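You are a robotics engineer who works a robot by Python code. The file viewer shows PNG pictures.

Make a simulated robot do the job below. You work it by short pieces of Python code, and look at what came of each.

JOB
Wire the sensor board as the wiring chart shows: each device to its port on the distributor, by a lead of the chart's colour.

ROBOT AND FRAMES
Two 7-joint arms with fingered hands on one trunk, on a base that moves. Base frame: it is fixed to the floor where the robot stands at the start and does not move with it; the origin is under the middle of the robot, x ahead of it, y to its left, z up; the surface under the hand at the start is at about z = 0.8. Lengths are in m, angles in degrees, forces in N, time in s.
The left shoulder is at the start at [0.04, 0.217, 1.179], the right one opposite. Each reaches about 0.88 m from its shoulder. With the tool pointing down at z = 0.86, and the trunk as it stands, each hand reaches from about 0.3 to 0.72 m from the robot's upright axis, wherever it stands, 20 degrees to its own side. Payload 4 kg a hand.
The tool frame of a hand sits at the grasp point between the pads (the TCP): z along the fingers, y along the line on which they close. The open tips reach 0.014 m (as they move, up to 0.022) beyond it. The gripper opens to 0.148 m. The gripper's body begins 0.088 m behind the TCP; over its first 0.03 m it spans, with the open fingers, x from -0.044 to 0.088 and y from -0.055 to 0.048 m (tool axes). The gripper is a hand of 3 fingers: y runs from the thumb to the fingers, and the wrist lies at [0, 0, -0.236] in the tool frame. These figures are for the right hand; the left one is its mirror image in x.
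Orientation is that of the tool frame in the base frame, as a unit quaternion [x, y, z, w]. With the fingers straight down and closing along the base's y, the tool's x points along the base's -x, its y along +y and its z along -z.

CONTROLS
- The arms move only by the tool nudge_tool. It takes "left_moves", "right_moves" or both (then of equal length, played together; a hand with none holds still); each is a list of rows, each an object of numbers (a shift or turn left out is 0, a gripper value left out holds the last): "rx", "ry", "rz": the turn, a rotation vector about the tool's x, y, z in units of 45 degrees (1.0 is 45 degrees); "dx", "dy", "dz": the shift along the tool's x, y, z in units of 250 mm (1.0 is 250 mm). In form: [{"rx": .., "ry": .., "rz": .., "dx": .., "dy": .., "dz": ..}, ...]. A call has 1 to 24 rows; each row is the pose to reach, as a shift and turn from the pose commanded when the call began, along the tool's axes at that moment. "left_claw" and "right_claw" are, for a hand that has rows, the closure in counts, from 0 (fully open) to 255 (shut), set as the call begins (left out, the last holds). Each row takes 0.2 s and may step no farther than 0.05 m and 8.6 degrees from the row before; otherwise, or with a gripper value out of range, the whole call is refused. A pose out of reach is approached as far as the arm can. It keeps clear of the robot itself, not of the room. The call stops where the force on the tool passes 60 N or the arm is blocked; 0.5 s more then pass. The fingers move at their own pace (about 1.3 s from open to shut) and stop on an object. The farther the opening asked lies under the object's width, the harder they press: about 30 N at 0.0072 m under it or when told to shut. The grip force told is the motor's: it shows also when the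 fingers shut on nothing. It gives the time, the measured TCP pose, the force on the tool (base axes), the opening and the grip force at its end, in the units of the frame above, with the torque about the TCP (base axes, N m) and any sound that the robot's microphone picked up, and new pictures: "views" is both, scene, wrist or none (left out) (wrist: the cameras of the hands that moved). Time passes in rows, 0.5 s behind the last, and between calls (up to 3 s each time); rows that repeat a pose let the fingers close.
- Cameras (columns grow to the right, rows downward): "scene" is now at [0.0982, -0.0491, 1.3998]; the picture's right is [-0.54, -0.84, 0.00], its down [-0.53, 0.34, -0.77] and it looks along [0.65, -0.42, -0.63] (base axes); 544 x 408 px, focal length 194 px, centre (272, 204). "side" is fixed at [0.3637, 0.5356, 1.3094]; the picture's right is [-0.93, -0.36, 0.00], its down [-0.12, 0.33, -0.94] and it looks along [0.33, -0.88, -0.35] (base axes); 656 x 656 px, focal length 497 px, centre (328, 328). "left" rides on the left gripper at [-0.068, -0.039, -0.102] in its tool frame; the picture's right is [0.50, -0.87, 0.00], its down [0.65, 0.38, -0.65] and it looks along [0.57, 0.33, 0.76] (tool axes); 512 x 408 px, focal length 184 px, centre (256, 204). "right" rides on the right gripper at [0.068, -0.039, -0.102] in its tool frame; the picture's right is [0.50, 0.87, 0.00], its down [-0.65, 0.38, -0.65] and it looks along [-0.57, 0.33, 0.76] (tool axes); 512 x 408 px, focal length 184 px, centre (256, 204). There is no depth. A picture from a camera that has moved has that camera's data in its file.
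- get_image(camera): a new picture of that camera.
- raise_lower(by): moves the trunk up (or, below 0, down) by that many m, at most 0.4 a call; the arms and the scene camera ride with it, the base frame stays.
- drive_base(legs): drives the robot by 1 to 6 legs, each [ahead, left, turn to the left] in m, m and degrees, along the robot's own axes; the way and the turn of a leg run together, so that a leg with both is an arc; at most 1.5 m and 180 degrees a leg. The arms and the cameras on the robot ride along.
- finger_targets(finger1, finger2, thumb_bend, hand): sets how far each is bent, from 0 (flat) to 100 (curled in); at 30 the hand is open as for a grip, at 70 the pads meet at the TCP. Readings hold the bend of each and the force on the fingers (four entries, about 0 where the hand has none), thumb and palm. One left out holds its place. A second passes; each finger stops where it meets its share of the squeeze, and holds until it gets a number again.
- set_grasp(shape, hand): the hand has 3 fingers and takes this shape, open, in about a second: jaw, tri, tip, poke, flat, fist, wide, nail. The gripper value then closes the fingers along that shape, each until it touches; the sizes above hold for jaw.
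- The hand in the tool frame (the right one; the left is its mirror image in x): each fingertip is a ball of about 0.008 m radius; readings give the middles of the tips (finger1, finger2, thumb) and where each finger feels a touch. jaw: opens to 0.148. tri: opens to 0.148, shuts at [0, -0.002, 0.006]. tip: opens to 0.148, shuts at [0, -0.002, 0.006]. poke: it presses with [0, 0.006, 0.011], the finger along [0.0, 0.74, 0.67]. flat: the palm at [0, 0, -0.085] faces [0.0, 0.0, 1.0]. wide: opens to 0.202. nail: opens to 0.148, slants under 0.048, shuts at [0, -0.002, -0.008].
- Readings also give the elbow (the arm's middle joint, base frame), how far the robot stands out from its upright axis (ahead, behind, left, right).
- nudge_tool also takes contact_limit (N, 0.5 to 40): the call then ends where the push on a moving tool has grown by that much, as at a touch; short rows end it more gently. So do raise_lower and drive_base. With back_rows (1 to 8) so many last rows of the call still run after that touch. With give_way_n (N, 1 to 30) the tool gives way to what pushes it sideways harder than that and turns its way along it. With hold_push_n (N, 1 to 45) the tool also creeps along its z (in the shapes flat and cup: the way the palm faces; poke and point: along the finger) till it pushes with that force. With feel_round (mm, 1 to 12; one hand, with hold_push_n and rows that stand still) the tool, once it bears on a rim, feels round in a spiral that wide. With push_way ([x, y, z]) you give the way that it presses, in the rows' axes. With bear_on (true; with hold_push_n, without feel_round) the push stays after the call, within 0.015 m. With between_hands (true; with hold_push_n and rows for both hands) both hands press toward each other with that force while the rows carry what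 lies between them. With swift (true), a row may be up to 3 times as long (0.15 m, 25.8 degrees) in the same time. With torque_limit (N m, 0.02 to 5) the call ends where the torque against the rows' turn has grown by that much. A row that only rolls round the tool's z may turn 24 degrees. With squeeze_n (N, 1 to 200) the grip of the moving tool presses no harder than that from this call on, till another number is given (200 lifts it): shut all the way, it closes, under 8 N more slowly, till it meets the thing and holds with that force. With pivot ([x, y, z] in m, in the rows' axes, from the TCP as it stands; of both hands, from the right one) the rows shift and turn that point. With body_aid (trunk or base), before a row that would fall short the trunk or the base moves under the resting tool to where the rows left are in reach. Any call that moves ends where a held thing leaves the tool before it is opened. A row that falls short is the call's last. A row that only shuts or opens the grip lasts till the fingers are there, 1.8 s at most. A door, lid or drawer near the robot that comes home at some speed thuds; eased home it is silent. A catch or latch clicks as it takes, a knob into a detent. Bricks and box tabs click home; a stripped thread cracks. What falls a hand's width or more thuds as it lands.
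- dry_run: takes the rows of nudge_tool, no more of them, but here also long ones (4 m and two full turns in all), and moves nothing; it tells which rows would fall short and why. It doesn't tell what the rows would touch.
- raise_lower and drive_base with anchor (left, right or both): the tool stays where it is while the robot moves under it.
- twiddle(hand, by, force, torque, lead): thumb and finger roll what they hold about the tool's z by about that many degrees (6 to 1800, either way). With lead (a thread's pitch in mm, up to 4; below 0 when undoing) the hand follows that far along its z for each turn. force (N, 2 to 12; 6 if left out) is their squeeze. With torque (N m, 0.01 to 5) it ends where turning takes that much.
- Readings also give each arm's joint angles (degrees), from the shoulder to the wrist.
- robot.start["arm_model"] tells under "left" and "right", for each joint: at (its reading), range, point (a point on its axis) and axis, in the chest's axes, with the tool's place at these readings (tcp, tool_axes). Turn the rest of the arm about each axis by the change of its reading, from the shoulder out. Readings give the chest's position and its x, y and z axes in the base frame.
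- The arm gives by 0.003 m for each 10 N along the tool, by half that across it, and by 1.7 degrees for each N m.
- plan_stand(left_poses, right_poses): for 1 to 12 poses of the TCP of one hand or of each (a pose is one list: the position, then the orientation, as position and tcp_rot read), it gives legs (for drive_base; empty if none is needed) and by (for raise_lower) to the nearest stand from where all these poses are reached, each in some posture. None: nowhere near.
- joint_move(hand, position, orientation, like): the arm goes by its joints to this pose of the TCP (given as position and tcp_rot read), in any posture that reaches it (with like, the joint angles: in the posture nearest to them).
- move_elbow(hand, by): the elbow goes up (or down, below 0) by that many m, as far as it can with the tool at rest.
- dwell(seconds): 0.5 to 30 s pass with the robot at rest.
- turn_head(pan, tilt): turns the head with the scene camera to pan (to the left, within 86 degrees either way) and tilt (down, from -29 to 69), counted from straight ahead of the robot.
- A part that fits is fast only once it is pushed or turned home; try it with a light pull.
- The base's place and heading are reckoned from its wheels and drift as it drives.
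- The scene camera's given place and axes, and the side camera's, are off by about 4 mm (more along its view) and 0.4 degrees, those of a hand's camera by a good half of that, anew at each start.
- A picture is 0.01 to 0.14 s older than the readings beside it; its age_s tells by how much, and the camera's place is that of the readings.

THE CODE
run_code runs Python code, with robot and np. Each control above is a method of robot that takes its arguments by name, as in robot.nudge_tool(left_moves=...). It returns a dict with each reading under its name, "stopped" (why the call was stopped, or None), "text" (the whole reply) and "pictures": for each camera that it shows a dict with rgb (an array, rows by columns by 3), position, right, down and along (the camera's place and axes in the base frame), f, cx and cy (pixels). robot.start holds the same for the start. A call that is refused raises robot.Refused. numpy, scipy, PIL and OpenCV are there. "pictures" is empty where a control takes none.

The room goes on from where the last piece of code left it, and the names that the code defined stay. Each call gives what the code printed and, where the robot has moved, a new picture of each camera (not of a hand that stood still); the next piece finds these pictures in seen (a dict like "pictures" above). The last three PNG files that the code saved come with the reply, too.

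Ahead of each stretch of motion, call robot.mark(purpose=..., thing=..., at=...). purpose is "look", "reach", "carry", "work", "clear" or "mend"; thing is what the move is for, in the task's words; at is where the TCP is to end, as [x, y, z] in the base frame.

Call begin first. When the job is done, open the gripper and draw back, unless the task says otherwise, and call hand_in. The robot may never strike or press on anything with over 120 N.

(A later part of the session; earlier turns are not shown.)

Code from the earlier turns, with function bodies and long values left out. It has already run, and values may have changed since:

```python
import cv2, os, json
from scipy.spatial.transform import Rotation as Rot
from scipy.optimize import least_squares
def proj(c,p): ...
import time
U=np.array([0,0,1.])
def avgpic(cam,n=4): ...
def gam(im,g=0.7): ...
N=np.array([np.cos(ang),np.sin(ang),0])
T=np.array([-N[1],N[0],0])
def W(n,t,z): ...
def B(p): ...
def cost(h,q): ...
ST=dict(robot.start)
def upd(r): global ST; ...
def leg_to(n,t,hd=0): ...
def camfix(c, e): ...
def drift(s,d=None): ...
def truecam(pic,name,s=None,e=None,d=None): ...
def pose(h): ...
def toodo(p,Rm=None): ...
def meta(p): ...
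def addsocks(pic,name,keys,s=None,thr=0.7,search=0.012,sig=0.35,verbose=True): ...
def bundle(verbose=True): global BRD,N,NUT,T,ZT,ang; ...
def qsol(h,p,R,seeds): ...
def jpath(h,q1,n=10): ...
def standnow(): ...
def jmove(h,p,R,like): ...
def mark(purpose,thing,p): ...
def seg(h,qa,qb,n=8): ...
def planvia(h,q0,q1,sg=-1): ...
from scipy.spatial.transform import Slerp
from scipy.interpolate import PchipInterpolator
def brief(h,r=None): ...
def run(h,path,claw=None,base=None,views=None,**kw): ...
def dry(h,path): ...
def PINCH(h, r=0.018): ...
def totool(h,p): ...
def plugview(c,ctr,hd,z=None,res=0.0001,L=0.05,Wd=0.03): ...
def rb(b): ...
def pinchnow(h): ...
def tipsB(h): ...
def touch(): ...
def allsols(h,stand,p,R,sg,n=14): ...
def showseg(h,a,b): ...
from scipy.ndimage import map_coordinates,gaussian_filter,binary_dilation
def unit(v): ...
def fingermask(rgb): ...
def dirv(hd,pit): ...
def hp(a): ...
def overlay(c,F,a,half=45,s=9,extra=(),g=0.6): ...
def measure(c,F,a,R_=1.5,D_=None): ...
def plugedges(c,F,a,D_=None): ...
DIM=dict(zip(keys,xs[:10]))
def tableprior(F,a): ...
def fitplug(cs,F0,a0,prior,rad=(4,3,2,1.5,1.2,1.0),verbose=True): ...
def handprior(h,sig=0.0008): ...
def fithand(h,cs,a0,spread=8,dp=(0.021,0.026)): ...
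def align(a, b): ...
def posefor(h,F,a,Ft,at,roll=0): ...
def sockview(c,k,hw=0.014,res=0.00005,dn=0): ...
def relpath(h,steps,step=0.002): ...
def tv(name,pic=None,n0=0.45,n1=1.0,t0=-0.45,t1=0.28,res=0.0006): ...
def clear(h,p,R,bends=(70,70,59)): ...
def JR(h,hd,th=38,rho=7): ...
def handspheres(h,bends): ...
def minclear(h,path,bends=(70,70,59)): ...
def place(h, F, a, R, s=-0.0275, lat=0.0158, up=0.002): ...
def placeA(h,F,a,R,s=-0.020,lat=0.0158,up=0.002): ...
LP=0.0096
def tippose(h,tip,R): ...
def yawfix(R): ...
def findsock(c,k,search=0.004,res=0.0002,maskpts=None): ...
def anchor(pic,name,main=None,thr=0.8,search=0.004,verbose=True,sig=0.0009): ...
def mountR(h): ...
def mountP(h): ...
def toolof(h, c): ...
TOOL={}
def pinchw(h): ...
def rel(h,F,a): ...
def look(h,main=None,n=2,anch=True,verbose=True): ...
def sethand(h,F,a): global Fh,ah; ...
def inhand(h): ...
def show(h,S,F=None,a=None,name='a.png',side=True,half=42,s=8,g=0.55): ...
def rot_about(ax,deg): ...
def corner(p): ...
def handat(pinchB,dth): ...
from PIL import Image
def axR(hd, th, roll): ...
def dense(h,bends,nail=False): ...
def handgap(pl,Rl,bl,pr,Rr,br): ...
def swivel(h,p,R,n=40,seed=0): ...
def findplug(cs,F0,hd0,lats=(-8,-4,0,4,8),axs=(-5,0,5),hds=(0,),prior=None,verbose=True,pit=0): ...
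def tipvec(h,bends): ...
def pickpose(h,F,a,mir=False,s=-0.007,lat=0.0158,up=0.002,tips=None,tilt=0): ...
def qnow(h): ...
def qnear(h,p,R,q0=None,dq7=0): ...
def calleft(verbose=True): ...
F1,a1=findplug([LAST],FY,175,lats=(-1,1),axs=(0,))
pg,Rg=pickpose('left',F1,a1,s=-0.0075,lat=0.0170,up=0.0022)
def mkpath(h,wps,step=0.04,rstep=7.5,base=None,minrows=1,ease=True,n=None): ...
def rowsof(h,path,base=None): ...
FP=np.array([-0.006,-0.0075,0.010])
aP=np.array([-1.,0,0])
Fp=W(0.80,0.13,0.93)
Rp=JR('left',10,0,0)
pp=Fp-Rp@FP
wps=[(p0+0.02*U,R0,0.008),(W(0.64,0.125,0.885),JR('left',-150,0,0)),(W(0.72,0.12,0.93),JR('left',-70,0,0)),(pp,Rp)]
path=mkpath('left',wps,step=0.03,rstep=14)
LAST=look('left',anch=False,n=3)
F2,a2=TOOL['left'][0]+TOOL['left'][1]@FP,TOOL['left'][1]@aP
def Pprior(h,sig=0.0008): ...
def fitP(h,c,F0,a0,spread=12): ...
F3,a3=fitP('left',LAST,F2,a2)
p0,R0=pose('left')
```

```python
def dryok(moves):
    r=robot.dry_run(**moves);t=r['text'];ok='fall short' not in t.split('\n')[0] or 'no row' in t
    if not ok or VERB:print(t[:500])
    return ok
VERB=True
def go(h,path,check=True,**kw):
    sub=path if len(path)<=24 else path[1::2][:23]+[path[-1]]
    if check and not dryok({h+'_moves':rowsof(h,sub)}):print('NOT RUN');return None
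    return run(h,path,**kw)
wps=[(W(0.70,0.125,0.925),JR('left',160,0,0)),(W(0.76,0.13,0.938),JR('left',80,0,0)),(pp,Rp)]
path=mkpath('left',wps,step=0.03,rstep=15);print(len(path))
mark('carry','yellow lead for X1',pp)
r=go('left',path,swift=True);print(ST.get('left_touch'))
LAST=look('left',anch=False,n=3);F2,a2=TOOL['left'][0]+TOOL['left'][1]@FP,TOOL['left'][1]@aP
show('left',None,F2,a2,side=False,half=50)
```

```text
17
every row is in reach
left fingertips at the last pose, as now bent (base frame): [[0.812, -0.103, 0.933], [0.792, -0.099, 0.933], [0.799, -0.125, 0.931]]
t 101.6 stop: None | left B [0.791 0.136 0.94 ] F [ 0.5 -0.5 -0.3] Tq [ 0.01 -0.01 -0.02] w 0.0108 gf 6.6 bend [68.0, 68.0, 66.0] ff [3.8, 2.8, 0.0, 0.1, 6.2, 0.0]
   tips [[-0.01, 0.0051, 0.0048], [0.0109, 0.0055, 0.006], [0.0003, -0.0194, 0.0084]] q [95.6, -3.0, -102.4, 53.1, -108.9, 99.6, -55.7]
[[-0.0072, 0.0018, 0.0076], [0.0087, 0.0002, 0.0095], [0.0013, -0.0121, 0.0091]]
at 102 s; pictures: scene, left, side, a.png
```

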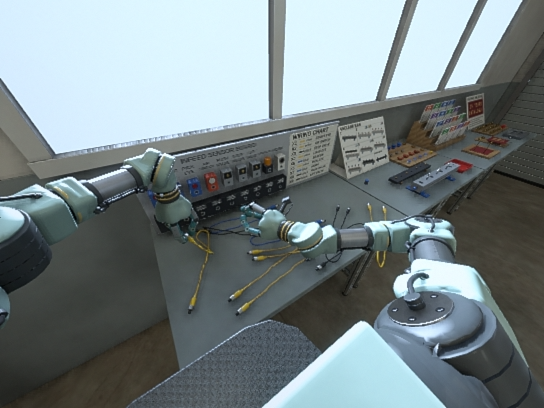

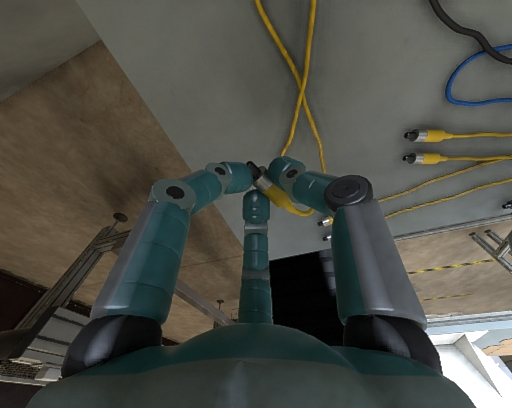

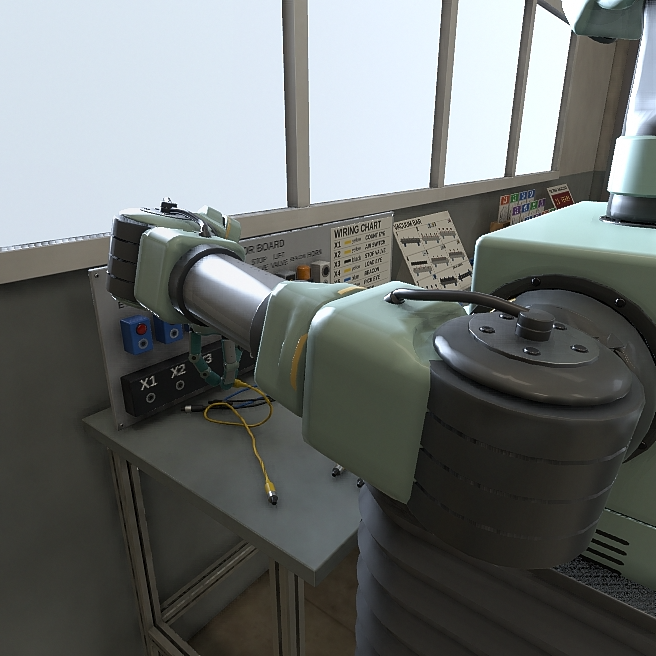

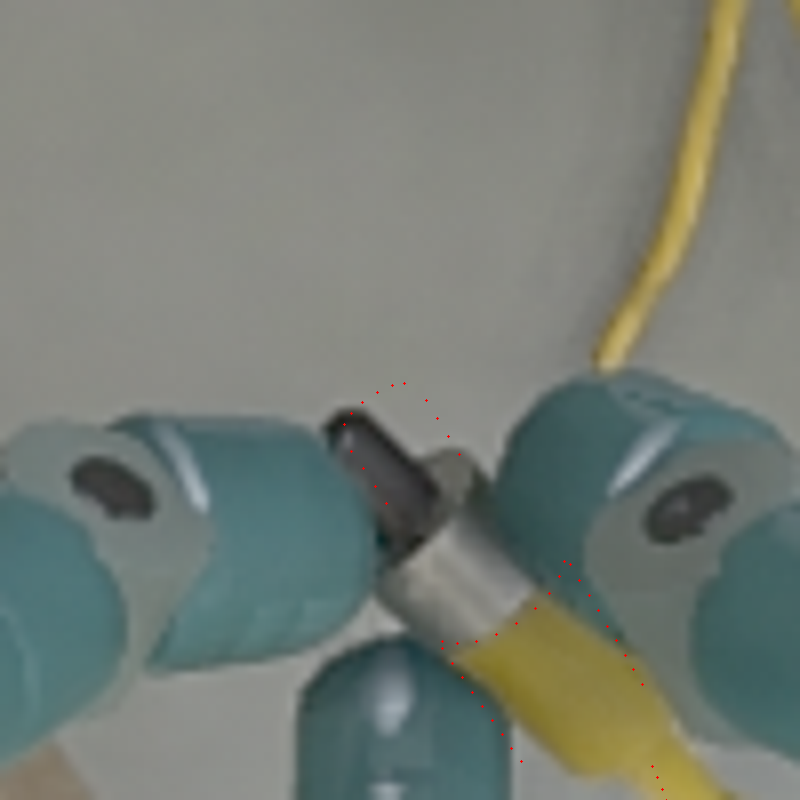

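```python
cs=truecam(avgpic('side',3),'side');cr=look('right',anch=False,n=3);cl=look('left',anch=False,n=3)
def loose(F0,s=0.003):
    return lambda F,a:(F-F0)/s
best=[]
for dh in(0,10,20):
    for dp in(-10,0,10):
        a=dirv(10+dh,dp);F=F2-0.007*a2+0.007*a
        best.append(fitplug([cl,cs],F,a,loose(F2),rad=(3,2,1.2),verbose=False))
b=max(best,key=lambda t:t[2]);F3,a3,_=fitplug([cl,cs],b[0],b[1],loose(F2),rad=(1.5,1.2,1.0));print(B(F2),rel('left',F3,a3))
Image.fromarray(np.hstack([overlay(cl,F3,a3,32,8),overlay(cs,F3,a3,32,8),overlay(cr,F3,a3,32,8)])).save('a.png')
Image.fromarray(gam(cr['rgb'])).resize((1024,816),Image.BICUBIC).save('b.png')
```

```text
fit F [0.799 0.132 0.93 ] hd 20.0 pit 2.5 k 0.99 score 36.1/106 sd [0.4 0.3 0.8] [0.5 1.3] prior [ 0.1  1.  -0.1  0.9]
[0.799 0.129 0.93 ] [[  6.    8.7   5.2]
 [-14.6  12.7   4.8]
 [ -8.6 -13.7   2.2]]
at 102 s; pictures: a.png, b.png
```

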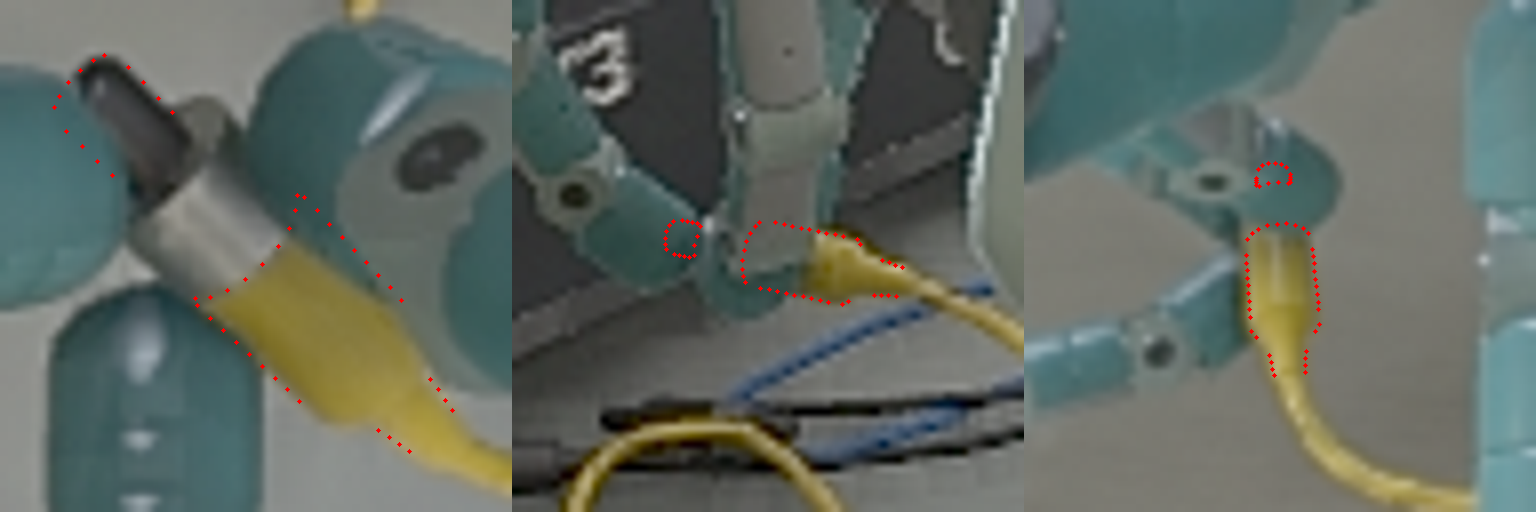

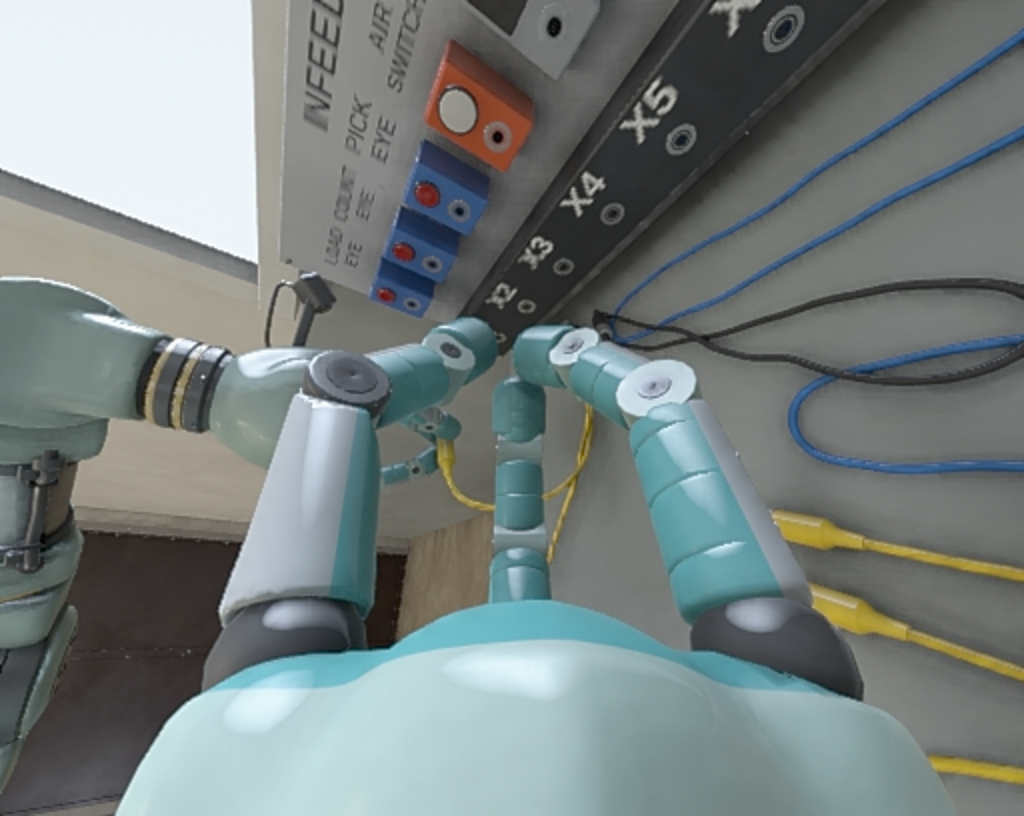

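```python
def Ipose(h,F,a,th=80,roll=0,s=-0.0265):
    hd,pit=hp(a);R=axR(hd,th+pit,roll);return F+s*a-R@np.array([0,0,0.006]),R
pI,RI=Ipose('right',F3,a3)
pre=(pI-0.06*a3+0.022*U,RI);pre2=(pI-0.022*a3+0.004*U,RI)
path=mkpath('right',[(W(0.705,0.04,0.965),RI),pre+(0.04,),pre2+(0.025,),(pI,RI,0.012)],step=0.04)
pl,Rl=pose('left')
for p,R in path:
    g=handgap(pl,Rl,(68.5,68.5,64),p,R,(61,61,61));print(B(p),round(g[0]*1e3,1),g[1:])
print(handgap(pl,Rl,(68.5,68.5,64),pI,RI,(66.5,66.5,66.5)))
dryok({'right_moves':rowsof('right',path)})
```

```text
[ 0.729 -0.042  0.97 ] 113.0 (np.int64(50), np.int64(42))
[ 0.713 -0.006  0.968] 97.9 (np.int64(50), np.int64(42))
[0.705 0.031 0.966] 81.8 (np.int64(50), np.int64(64))
[0.707 0.072 0.959] 59.9 (np.int64(31), np.int64(42))
[0.713 0.102 0.948] 34.3 (np.int64(28), np.int64(64))
[0.735 0.111 0.937] 19.2 (np.int64(32), np.int64(64))
[0.753 0.116 0.932] 9.7 (np.int64(35), np.int64(64))
[0.765 0.12  0.93 ] 6.0 (np.int64(38), np.int64(64))
[0.768 0.121 0.93 ] 5.5 (np.int64(38), np.int64(64))
(np.float64(0.0018655826529497266), np.int64(40), np.int64(64))
every row is in reach
right fingertips at the last pose, as now bent (base frame): [[0.78, -0.121, 0.926], [0.779, -0.105, 0.923], [0.783, -0.113, 0.945]]
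at 102 s; pictures: scene, side
```

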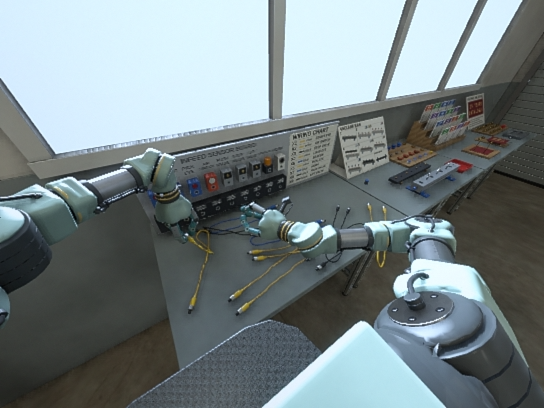

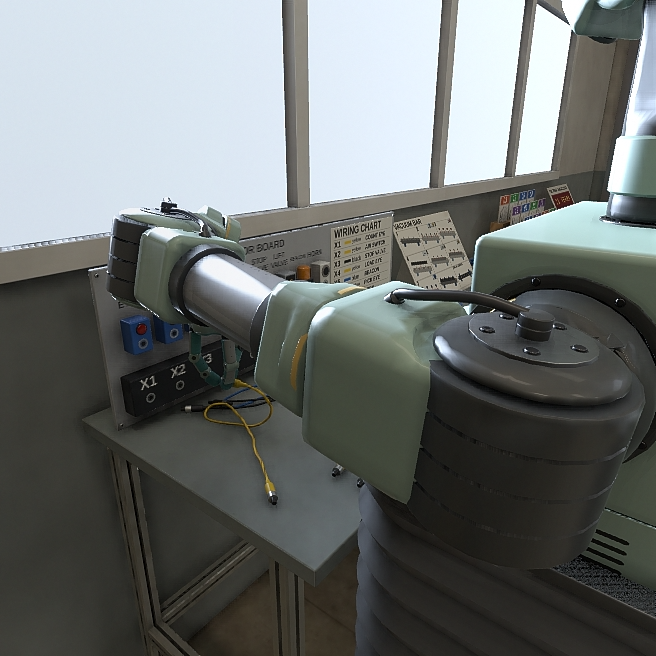

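```python
mark('reach','yellow lead for X1',pI)
r=run('right',path,claw=198,squeeze_n=25)
cr=look('right',anch=False,n=3);cl=look('left',anch=False,n=3);brief('left')
F4,a4,_=fitplug([cr,cl],F3,a3,loose(F3),rad=(3,2,1.2,1.0));print(rel('right',F4,a4))
Image.fromarray(np.hstack([overlay(cl,F4,a4,40,9),overlay(cr,F4,a4,40,9)])).save('a.png')
```

```text
t 103.8 stop: None | right B [0.769 0.121 0.928] F [ 0.2 -0.9 -0.4] Tq [0.   0.   0.01] w 0.032 gf 0.0 bend [61.0, 61.0, 62.0] ff [0.0, 0.0, 0.0, 0.0, 0.0, 0.0]
   tips [[0.0208, 0.0118, 0.0061], [-0.021, 0.0117, 0.0059], [-0.0001, -0.0242, 0.0059]] q [37.7, 33.7, -67.2, 120.2, -7.1, -65.9, -90.7]
t 103.8 stop: None | left B [0.791 0.136 0.94 ] F [ 0.7  0.3 -1. ] Tq [-0.02 -0.02 -0.02] w 0.0108 gf 6.2 bend [68.0, 68.0, 66.0] ff [4.0, 2.8, 0.0, 0.0, 6.1, 0.1]
   tips [[-0.01, 0.0051, 0.0048], [0.0109, 0.0055, 0.006], [0.0003, -0.0194, 0.0084]] q [95.6, -3.1, -102.4, 53.1, -108.9, 99.7, -55.6]
fit F [0.798 0.133 0.929] hd 20.9 pit 3.5 k 1.07 score 29.3/98 sd [0.3 0.2 0.5] [0.8 1.3] prior [-0.1  0.1 -0.3  1.9]
[[-28.5 -20.7 -11.9]
 [-28.1  21.1 -12. ]
 [-21.4   0.3  23.3]]
at 104 s; pictures: scene, right, side, a.png
```

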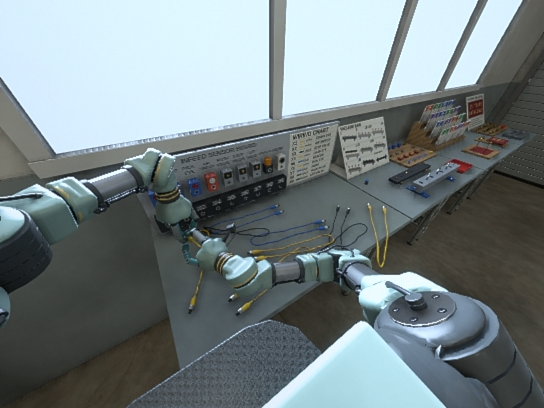

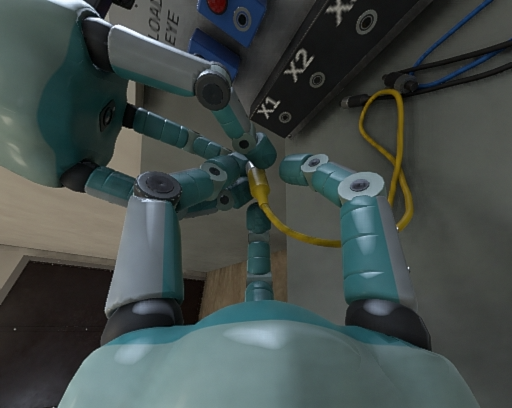

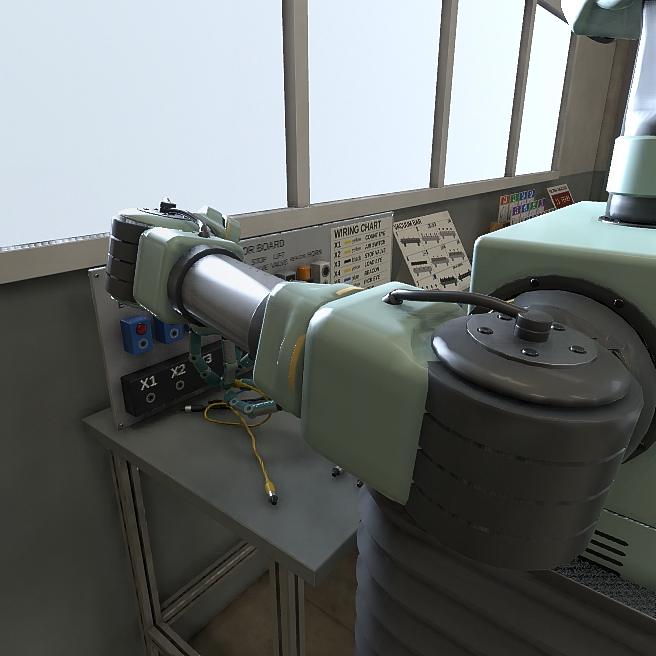

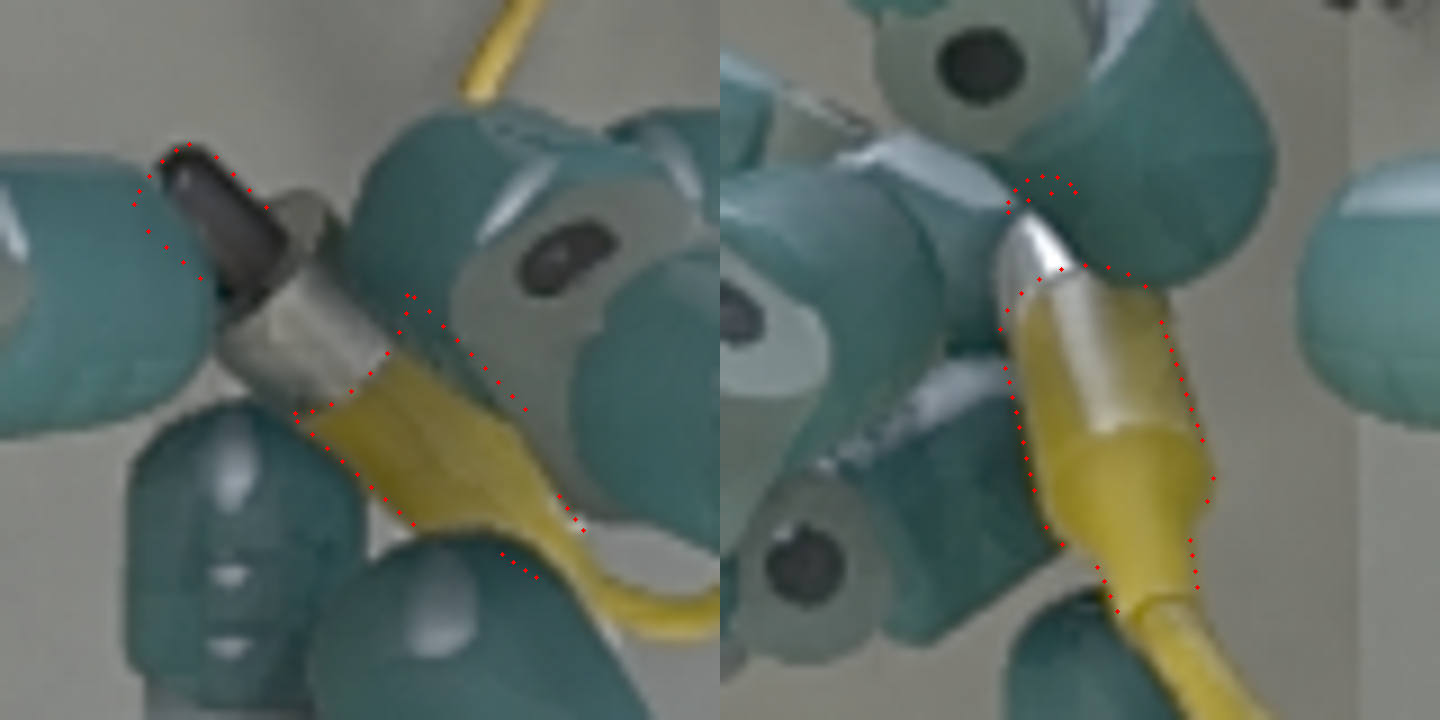

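```python
r=run('right',[pose('right')],claw=255,squeeze_n=25);print(ST.get('right_touch'));brief('left');print(ST.get('left_touch'))
cr=look('right',anch=False,n=3);cl=look('left',anch=False,n=3)
F4,a4,_=fitplug([cr,cl],F3,a3,loose(F3),rad=(3,2,1.2,1.0));print(rel('right',F4,a4))
Image.fromarray(np.hstack([overlay(cl,F4,a4,40,9),overlay(cr,F4,a4,40,9)])).save('a.png')
```

```text
t 105.6 stop: None | right B [0.769 0.121 0.928] F [1.4 0.3 0.2] Tq [-0.01 -0.03  0.01] w 0.0097 gf 17.4 bend [68.0, 67.0, 68.0] ff [16.2, 16.5, 0.0, 0.1, 17.7, 0.0]
   tips [[0.0109, 0.0073, 0.0053], [-0.0111, 0.0071, 0.0051], [-0.0002, -0.011, 0.0062]] q [37.8, 33.7, -67.2, 120.1, -7.1, -65.9, -90.7]
[[0.0076, 0.0048, 0.0052], [-0.0069, 0.0039, 0.0053], [0.0002, -0.0072, 0.0059]]
t 105.6 stop: None | left B [0.791 0.136 0.939] F [-0.5 -0.8 -1.1] Tq [0.01 0.04 0.  ] w 0.0108 gf 6.0 bend [69.0, 68.0, 66.0] ff [3.3, 3.0, 0.0, 0.0, 6.0, 0.0]
   tips [[-0.0091, 0.0044, 0.0064], [0.01, 0.0048, 0.0058], [0.0003, -0.0194, 0.0084]] q [95.5, -3.1, -102.4, 53.1, -108.9, 99.7, -55.7]
[[-0.0089, 0.0007, 0.0077], [0.0105, 0.0006, 0.0091], [0.0006, -0.0128, 0.0094]]
fit F [0.798 0.131 0.93 ] hd 18.1 pit 6.8 k 0.94 score 15.7/98 sd [0.8 0.4 1.6] [4.3 5.5] prior [-0.3 -0.2 -0.2  0.2]
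[[-26.9 -11.1  -6. ]
 [-27.8  10.9  -5.8]
 [-21.8   0.2  11.4]]
at 106 s; pictures: scene, right, side, a.png
```

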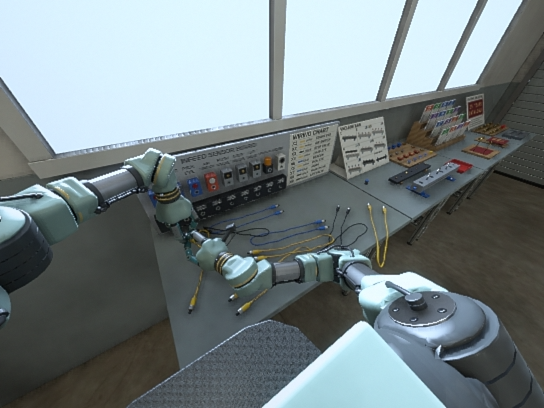

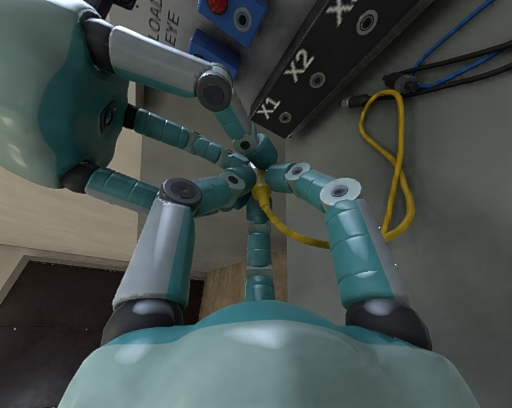

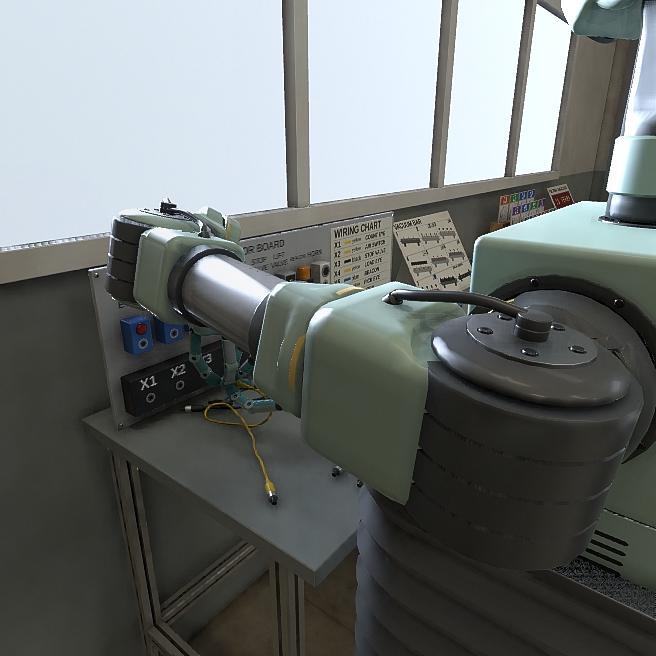

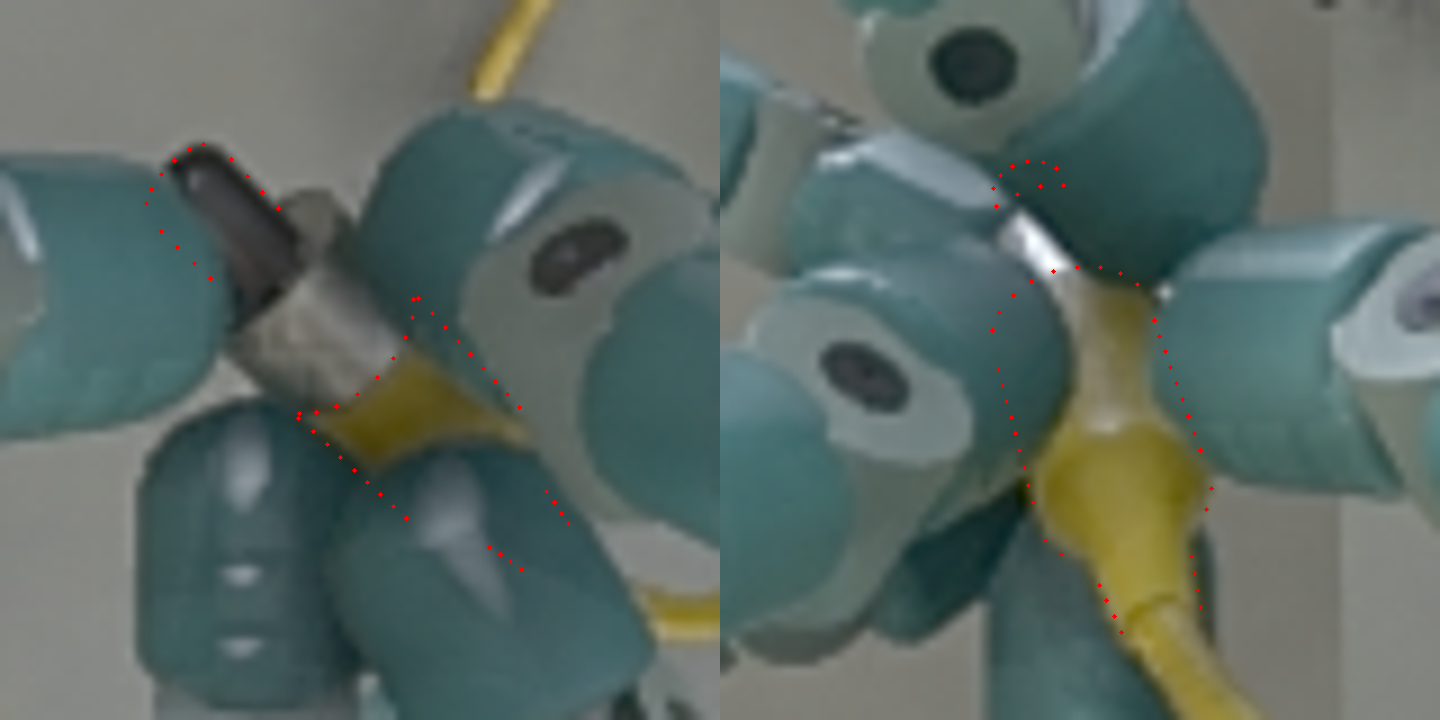

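```python
p0,R0=pose('left');pk=p0+0.13*U-0.02*N+0.02*T
mark('clear','yellow lead for X1',pk)
upd(robot.finger_targets(thumb_bend=58,hand='left'))
y=R0[:,1];f=-R0[:,0]
path=mkpath('left',[(p0+0.003*y+0.004*f+0.004*U,R0,0.006),(p0+0.004*y+0.008*f+0.03*U,R0,0.02),(pk,R0)],step=0.04)
r=run('left',path);brief('right');print(ST['right_touch'])
LAST=look('right',anch=False,n=4);cs=truecam(avgpic('side',3),'side')
Image.fromarray(np.hstack([overlay(LAST,F4,a4,36,11),overlay(cs,F4,a4,36,11)])).save('a.png')
```

```text
t 108.1 stop: stopped in row 4 (left hand): the held thing left the tool; the commanded pose is now the measured one | left B [0.794 0.138 0.944] F [ 0.5 -0.   0.5] Tq [ 0.01 -0.03  0.03] w 0.0222 gf 0.0 bend [69.0, 69.0, 58.0] ff [0.0, 0.0, 0.0, 0.0, 0.0, 0.0]
   tips [[-0.0083, 0.0041, 0.0055], [0.0079, 0.0052, 0.006], [0.0001, -0.0317, 0.007]] q [96.2, -3.2, -102.7, 52.2, -108.3, 100.1, -56.8]
t 108.1 stop: stopped in row 4 (left hand): the held thing left the tool; the commanded pose is now the measured one | right B [0.769 0.121 0.927] F [-0.   0.1 -0.5] Tq [ 0.01 -0.01 -0.01] w 0.0096 gf 17.8 bend [68.0, 67.0, 68.0] ff [16.0, 16.9, 0.1, 0.1, 16.5, 0.0]
   tips [[0.0109, 0.0073, 0.0053], [-0.0111, 0.0071, 0.0051], [-0.0002, -0.011, 0.0062]] q [37.7, 33.7, -67.2, 120.2, -7.1, -65.9, -90.7]
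[[0.0068, 0.0054, 0.005], [-0.0071, 0.0041, 0.0043], [-0.0003, -0.0065, 0.0053]]
at 108 s; pictures: scene, left, side, a.png
```

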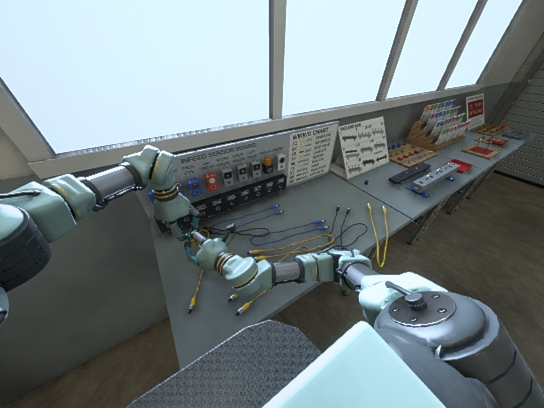

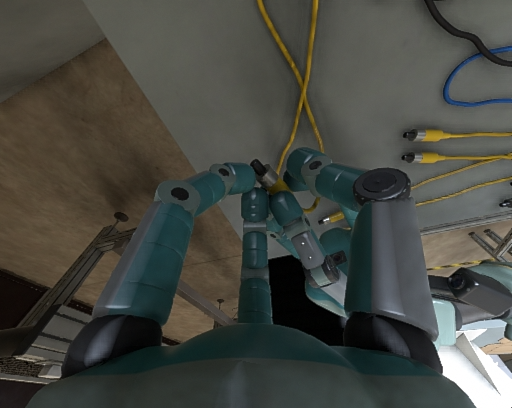

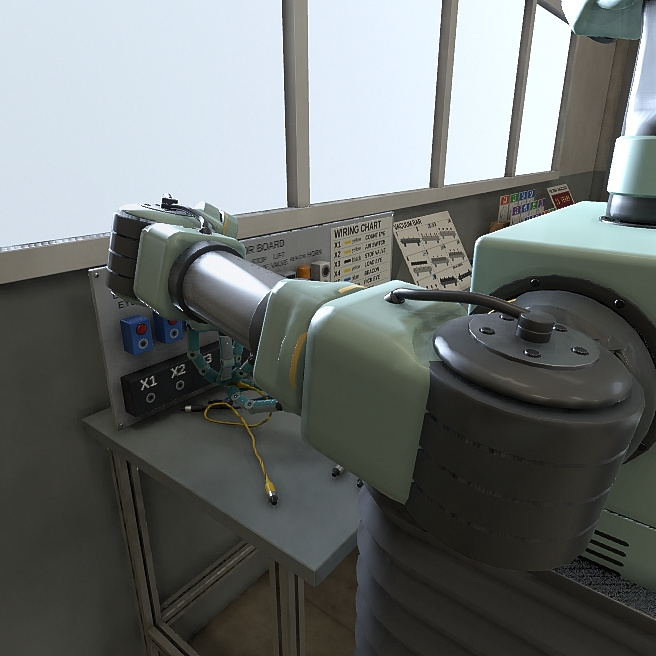

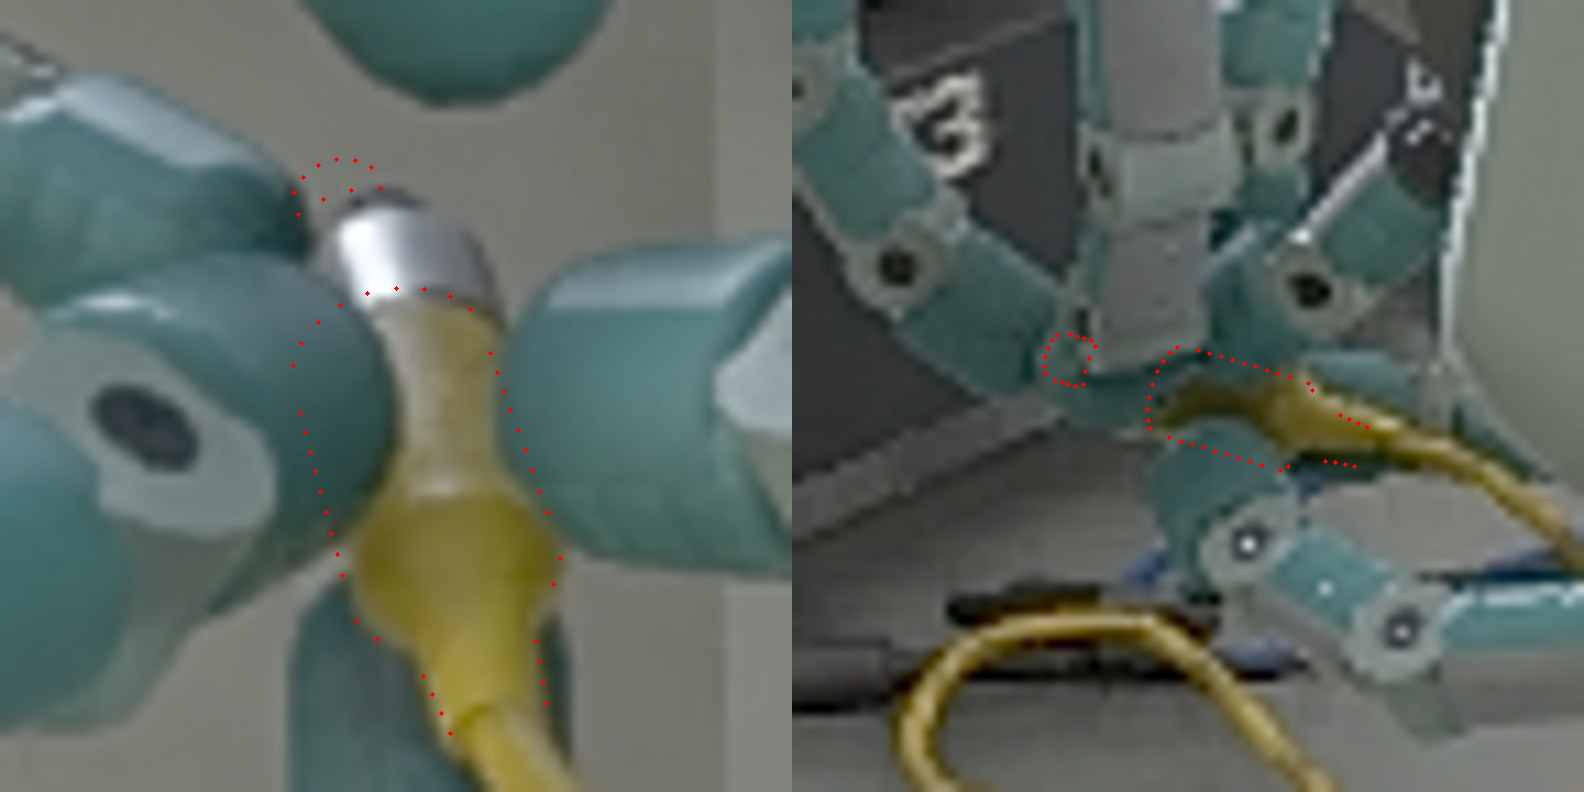

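```python
print(DIM)
cr=look('right',anch=False,n=6);cl=look('left',anch=False,n=6)
def edges2(c,F,a,D_=None):
    D_=D_ or DIM2;rp,lp,rn,ln,rb_,lb,lt,r1,r2,lr=[D_[k] for k in('rp','lp','rn','ln','rb','lb','lt','r1','r2','lr')]
    C=np.array(c['position']);v=C-F;vp=unit(v-(v@a)*a);e=np.cross(a,vp);D=np.linalg.norm(v-(v@a)*a)*1e3;sc_=(v@a)*1e3
    pts=[];tan=[];tag=[]
    def side(s0,r0,s1,r1,n,tg):
        m=(r1-r0)/(s1-s0)
        for u in (np.arange(n)+0.5)/n:
            s=s0+(s1-s0)*u;r=r0+(r1-r0)*u;k=(r+m*(sc_-s))/D
            if abs(k)>0.95:continue
            for sg in(1,-1):
                q=np.sqrt(1-k*k);pts.append((s,r*k,sg*r*q));tan.append((1,m*k,sg*m*q));tag.append(tg)
    def arc(s,r,a0,a1,n,tg):
        for t in np.radians(np.linspace(a0,a1,n)):
            pts.append((s,r*np.cos(t),r*np.sin(t)));tan.append((0,-np.sin(t),np.cos(t)));tag.append(tg)
    slope=sc_/D
    side(-1,rn,-ln+0.8,rn,4,'nut');side(-ln-1,rb_,-lb+1,rb_,7,'body');side(-lt-2,r1+(r2-r1)*2/(lr-lt),-lr+0.5,r2,5,'rel')
    arc(-ln,(rn+rb_)/2,-65,65,9,'junc')
    if slope<0:
        hid=(rn-rp)*-slope
        if hid<lp-2.5:side(lp-1,rp,hid+0.7,rp,3,'pin')
        arc(0,rn,-75,75,11,'front')
        if hid<lp-1.2:arc(lp-0.5,rp-0.2,-45,45,4,'tip')
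        if slope<-0.9:arc(-lb,rb_,95,135,4,'sh');arc(-lb,rb_,-135,-95,4,'sh');arc(-lr,r2,-50,50,4,'end')
    else:
        side(lp-1,rp,1,rp,4,'pin');arc(lp-0.5,rp-0.2,120,240,6,'tip');arc(0,rn,-60,60,7,'front');arc(0,rn,100,135,3,'front');arc(0,rn,-135,-100,3,'front')
    return np.array(pts)*1e-3,np.array(tan,float),np.array([a,vp,e]),np.array(tag)
DIM2=dict(DIM);DIM2['rn']=DIM['rb']+0.3
def prep(c):return cv2.GaussianBlur(c['rgb'].astype('f4')**0.7*5.3,(0,0),0.5),fingermask(c['rgb'])
def findedges(c,im,fm,F,a,R_,D_=None):
    pts,tan,M,tag=edges2(c,F,a,D_);P3=F+pts@M
    uv=proj(c,P3);t2=proj(c,P3+1e-4*tan@M/np.linalg.norm(tan,axis=1)[:,None])-uv;t2/=np.linalg.norm(t2,axis=1)[:,None];nr=np.c_[-t2[:,1],t2[:,0]]
    o=np.arange(-R_-0.6,R_+0.61,0.1);S=uv[:,None]+o[None,:,None]*nr[:,None]-0.5
    val=np.stack([map_coordinates(im[...,k],[S[...,1],S[...,0]],order=1,mode='nearest') for k in range(3)],-1)
    g=np.linalg.norm(val[:,12:]-val[:,:-12],axis=2);oo=o[6:-6]
    j=(g*np.exp(-0.5*(oo/(1.5*R_))**2)).argmax(1);gm=g[np.arange(len(j)),j];fnd=uv+oo[j][:,None]*nr
    ax=proj(c,F+pts[:,:1]*a);inw=ax-uv;inw/=np.maximum(np.linalg.norm(inw,axis=1),1e-6)[:,None]
    fmf=fm.astype('f4');mk=lambda Q:map_coordinates(fmf,[Q[:,1]-0.5,Q[:,0]-0.5],order=0,mode='constant',cval=1)>0.5
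    occ=mk(uv+1.3*inw)|mk(fnd+1.3*inw);near=mk(fnd-1.5*inw)|mk(fnd)
    w=np.clip((gm-6)/24,0,1)*(~occ)*((j>0)&(j<len(oo)-1))*np.where(near,np.where(np.isin(tag,['rel','end']),0.6,0.0),1)
    return pts,M,nr,fnd,w,tag
def fit2(cs,F0,a0,prior,rad=(3,2,1.2,1.0),verbose=True,IM=None):
    if isinstance(cs,dict):cs=[cs]
    x=np.r_[F0,hp(a0)];IM=IM or [prep(c) for c in cs]
    for R_ in rad:
        data=[(c,)+findedges(c,im,fm,x[:3],dirv(*x[3:5]),R_) for c,(im,fm) in zip(cs,IM)]
        def f(y):
            a=dirv(*y[3:5]);r=[]
            for c,pts,M,nr,fnd,w,tag in data:
                vp=unit(M[1]-(M[1]@a)*a);r.append(((proj(c,y[:3]+pts@np.array([a,vp,np.cross(a,vp)]))-fnd)*nr).sum(1)*w/0.5)
            return np.r_[np.concatenate(r),prior(y[:3],a)]
        n=sum(len(d[5]) for d in data)
        def rho(z):
            s=max(1,R_)**2;o=np.array([z,np.ones_like(z),np.zeros_like(z)]);t=1+z[:n]/s
            o[0,:n]=s*np.log(t);o[1,:n]=1/t;o[2,:n]=-1/(s*t*t);return o
        r=least_squares(f,x,x_scale=[1e-3]*3+[1,1],loss=rho,max_nfev=10);x=r.x
    w=np.concatenate([d[5] for d in data]);e=r.fun[:n]/np.maximum(w,1e-6)*0.5;score=(w*np.exp(-0.5*(e/0.45)**2)).sum()-0.5*(r.fun[n:]**2).sum()
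    if verbose:
        sdv=np.sqrt(np.diag(np.linalg.pinv(r.jac.T@r.jac)));tg=np.concatenate([d[6] for d in data])
        print('fit F',(B(x[:3])*1e3).round(1),'hd %.1f pit %.1f'%tuple(x[3:]),'score %.1f/%d'%(score,n),'sd',(sdv[:3]*1e3).round(1),sdv[3:5].round(1),'prior',r.fun[n:].round(1))
    return x[:3],dirv(*x[3:5]),score
def over2(c,F,a,half=36,s=11,g=0.6,extra=(),ctr=None):
    u=proj(c,F-0.02*a if ctr is None else ctr);x0,y0=int(u[0]-half),int(u[1]-half)
    im=np.array(Image.fromarray(gam(c['rgb'],g)).crop((x0,y0,x0+2*half,y0+2*half)).resize((2*half*s,2*half*s),Image.BICUBIC))
    pts,M,nr,fnd,w,tag=findedges(c,*prep(c),F,a,1.0)
    for q,ww in zip((proj(c,F+pts@M)-[x0,y0])*s,w):cv2.circle(im,tuple(int(v) for v in q),2,(255,0,0) if ww>0.25 else (60,60,255),-1)
    for p in extra:cv2.drawMarker(im,tuple(int(v) for v in (proj(c,p)-[x0,y0])*s),(0,255,0),cv2.MARKER_CROSS,12,1)
    return im
def gcentre(h):
    t=np.array(ST[h+'_fingertips']);return np.array([t[:,0].mean(),t[:,1].mean()-0.0006,t[:,2].mean()])
def Iprior(h,sig=0.0004,s0=-0.026,ssig=0.003):
    p,R=TOOL[h];g=p+R@gcentre(h)
    def pr(F,a):
        d=g-F;q=d-(d@a)*a;return np.array([q@R[:,0]/sig,q@R[:,1]/sig,(d@a-s0)/ssig])
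    return pr
def fitI(h,cs,a0=None,spread=6,verbose=True):
    if isinstance(cs,dict):cs=[cs]
    p,R=TOOL[h];g=p+R@gcentre(h);a0=R@unit(np.array([0,-0.15,1])) if a0 is None else a0;IM=[prep(c) for c in cs];pr=Iprior(h);out=[]
    for dx,dy in((0,0),(1,0),(-1,0),(0,1),(0,-1)):
        a=unit(a0+np.radians(spread)*(dx*R[:,0]+dy*R[:,1]))
        for L in(0.0235,0.0275):out.append(fit2(cs,g+L*a,a,pr,rad=(3,2,1.2),verbose=False,IM=IM))
    b=max(out,key=lambda t:t[2]);F,a,_=fit2(cs,b[0],b[1],pr,rad=(1.2,1.0),verbose=verbose,IM=IM)
    if verbose:print('  in tool: F',(R.T@(F-p)*1e3).round(1),'a',(R.T@a).round(3),'tip',(R.T@(F+LP*a-p)*1e3).round(1))
    return F,a
t0=time.time();F5,a5=fitI('right',cr);F6,a6=fitI('right',[cr,cl]);print(time.time()-t0)
Image.fromarray(np.hstack([over2(cr,F5,a5,32,11),over2(cl,F5,a5,32,11)])).save('a.png')
```

```text
{'rp': np.float64(3.7471545195789884), 'lp': np.float64(9.568030451572431), 'rn': np.float64(7.1), 'ln': np.float64(11.322242281926659), 'rb': np.float64(6.990936176469671), 'lb': np.float64(32.14488138316571), 'lt': np.float64(36.0), 'r1': np.float64(4.0723922018488725), 'r2': np.float64(2.8375921320851534), 'lr': np.float64(46.0)}
fit F [797.2 131.2 926.4] hd 19.1 pit 0.8 score 24.2/74 sd [0.5 0.3 0.3] [0.5 0.5] prior [-0.9 -1.2  0.4]
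  in tool: F [ 0.6 -2.7 30.1] a [ 0.016 -0.149  0.989] tip [ 0.8 -4.1 39.6]
fit F [796.6 131.5 928.6] hd 19.8 pit 4.4 score 47.6/142 sd [0.2 0.1 0.3] [0.5 0.7] prior [-0.4  0.5  0.5]
  in tool: F [ 0.2 -4.8 29.3] a [ 0.005 -0.21   0.978] tip [ 0.2 -6.8 38.7]
1.4170620441436768
at 108 s; pictures: a.png
```

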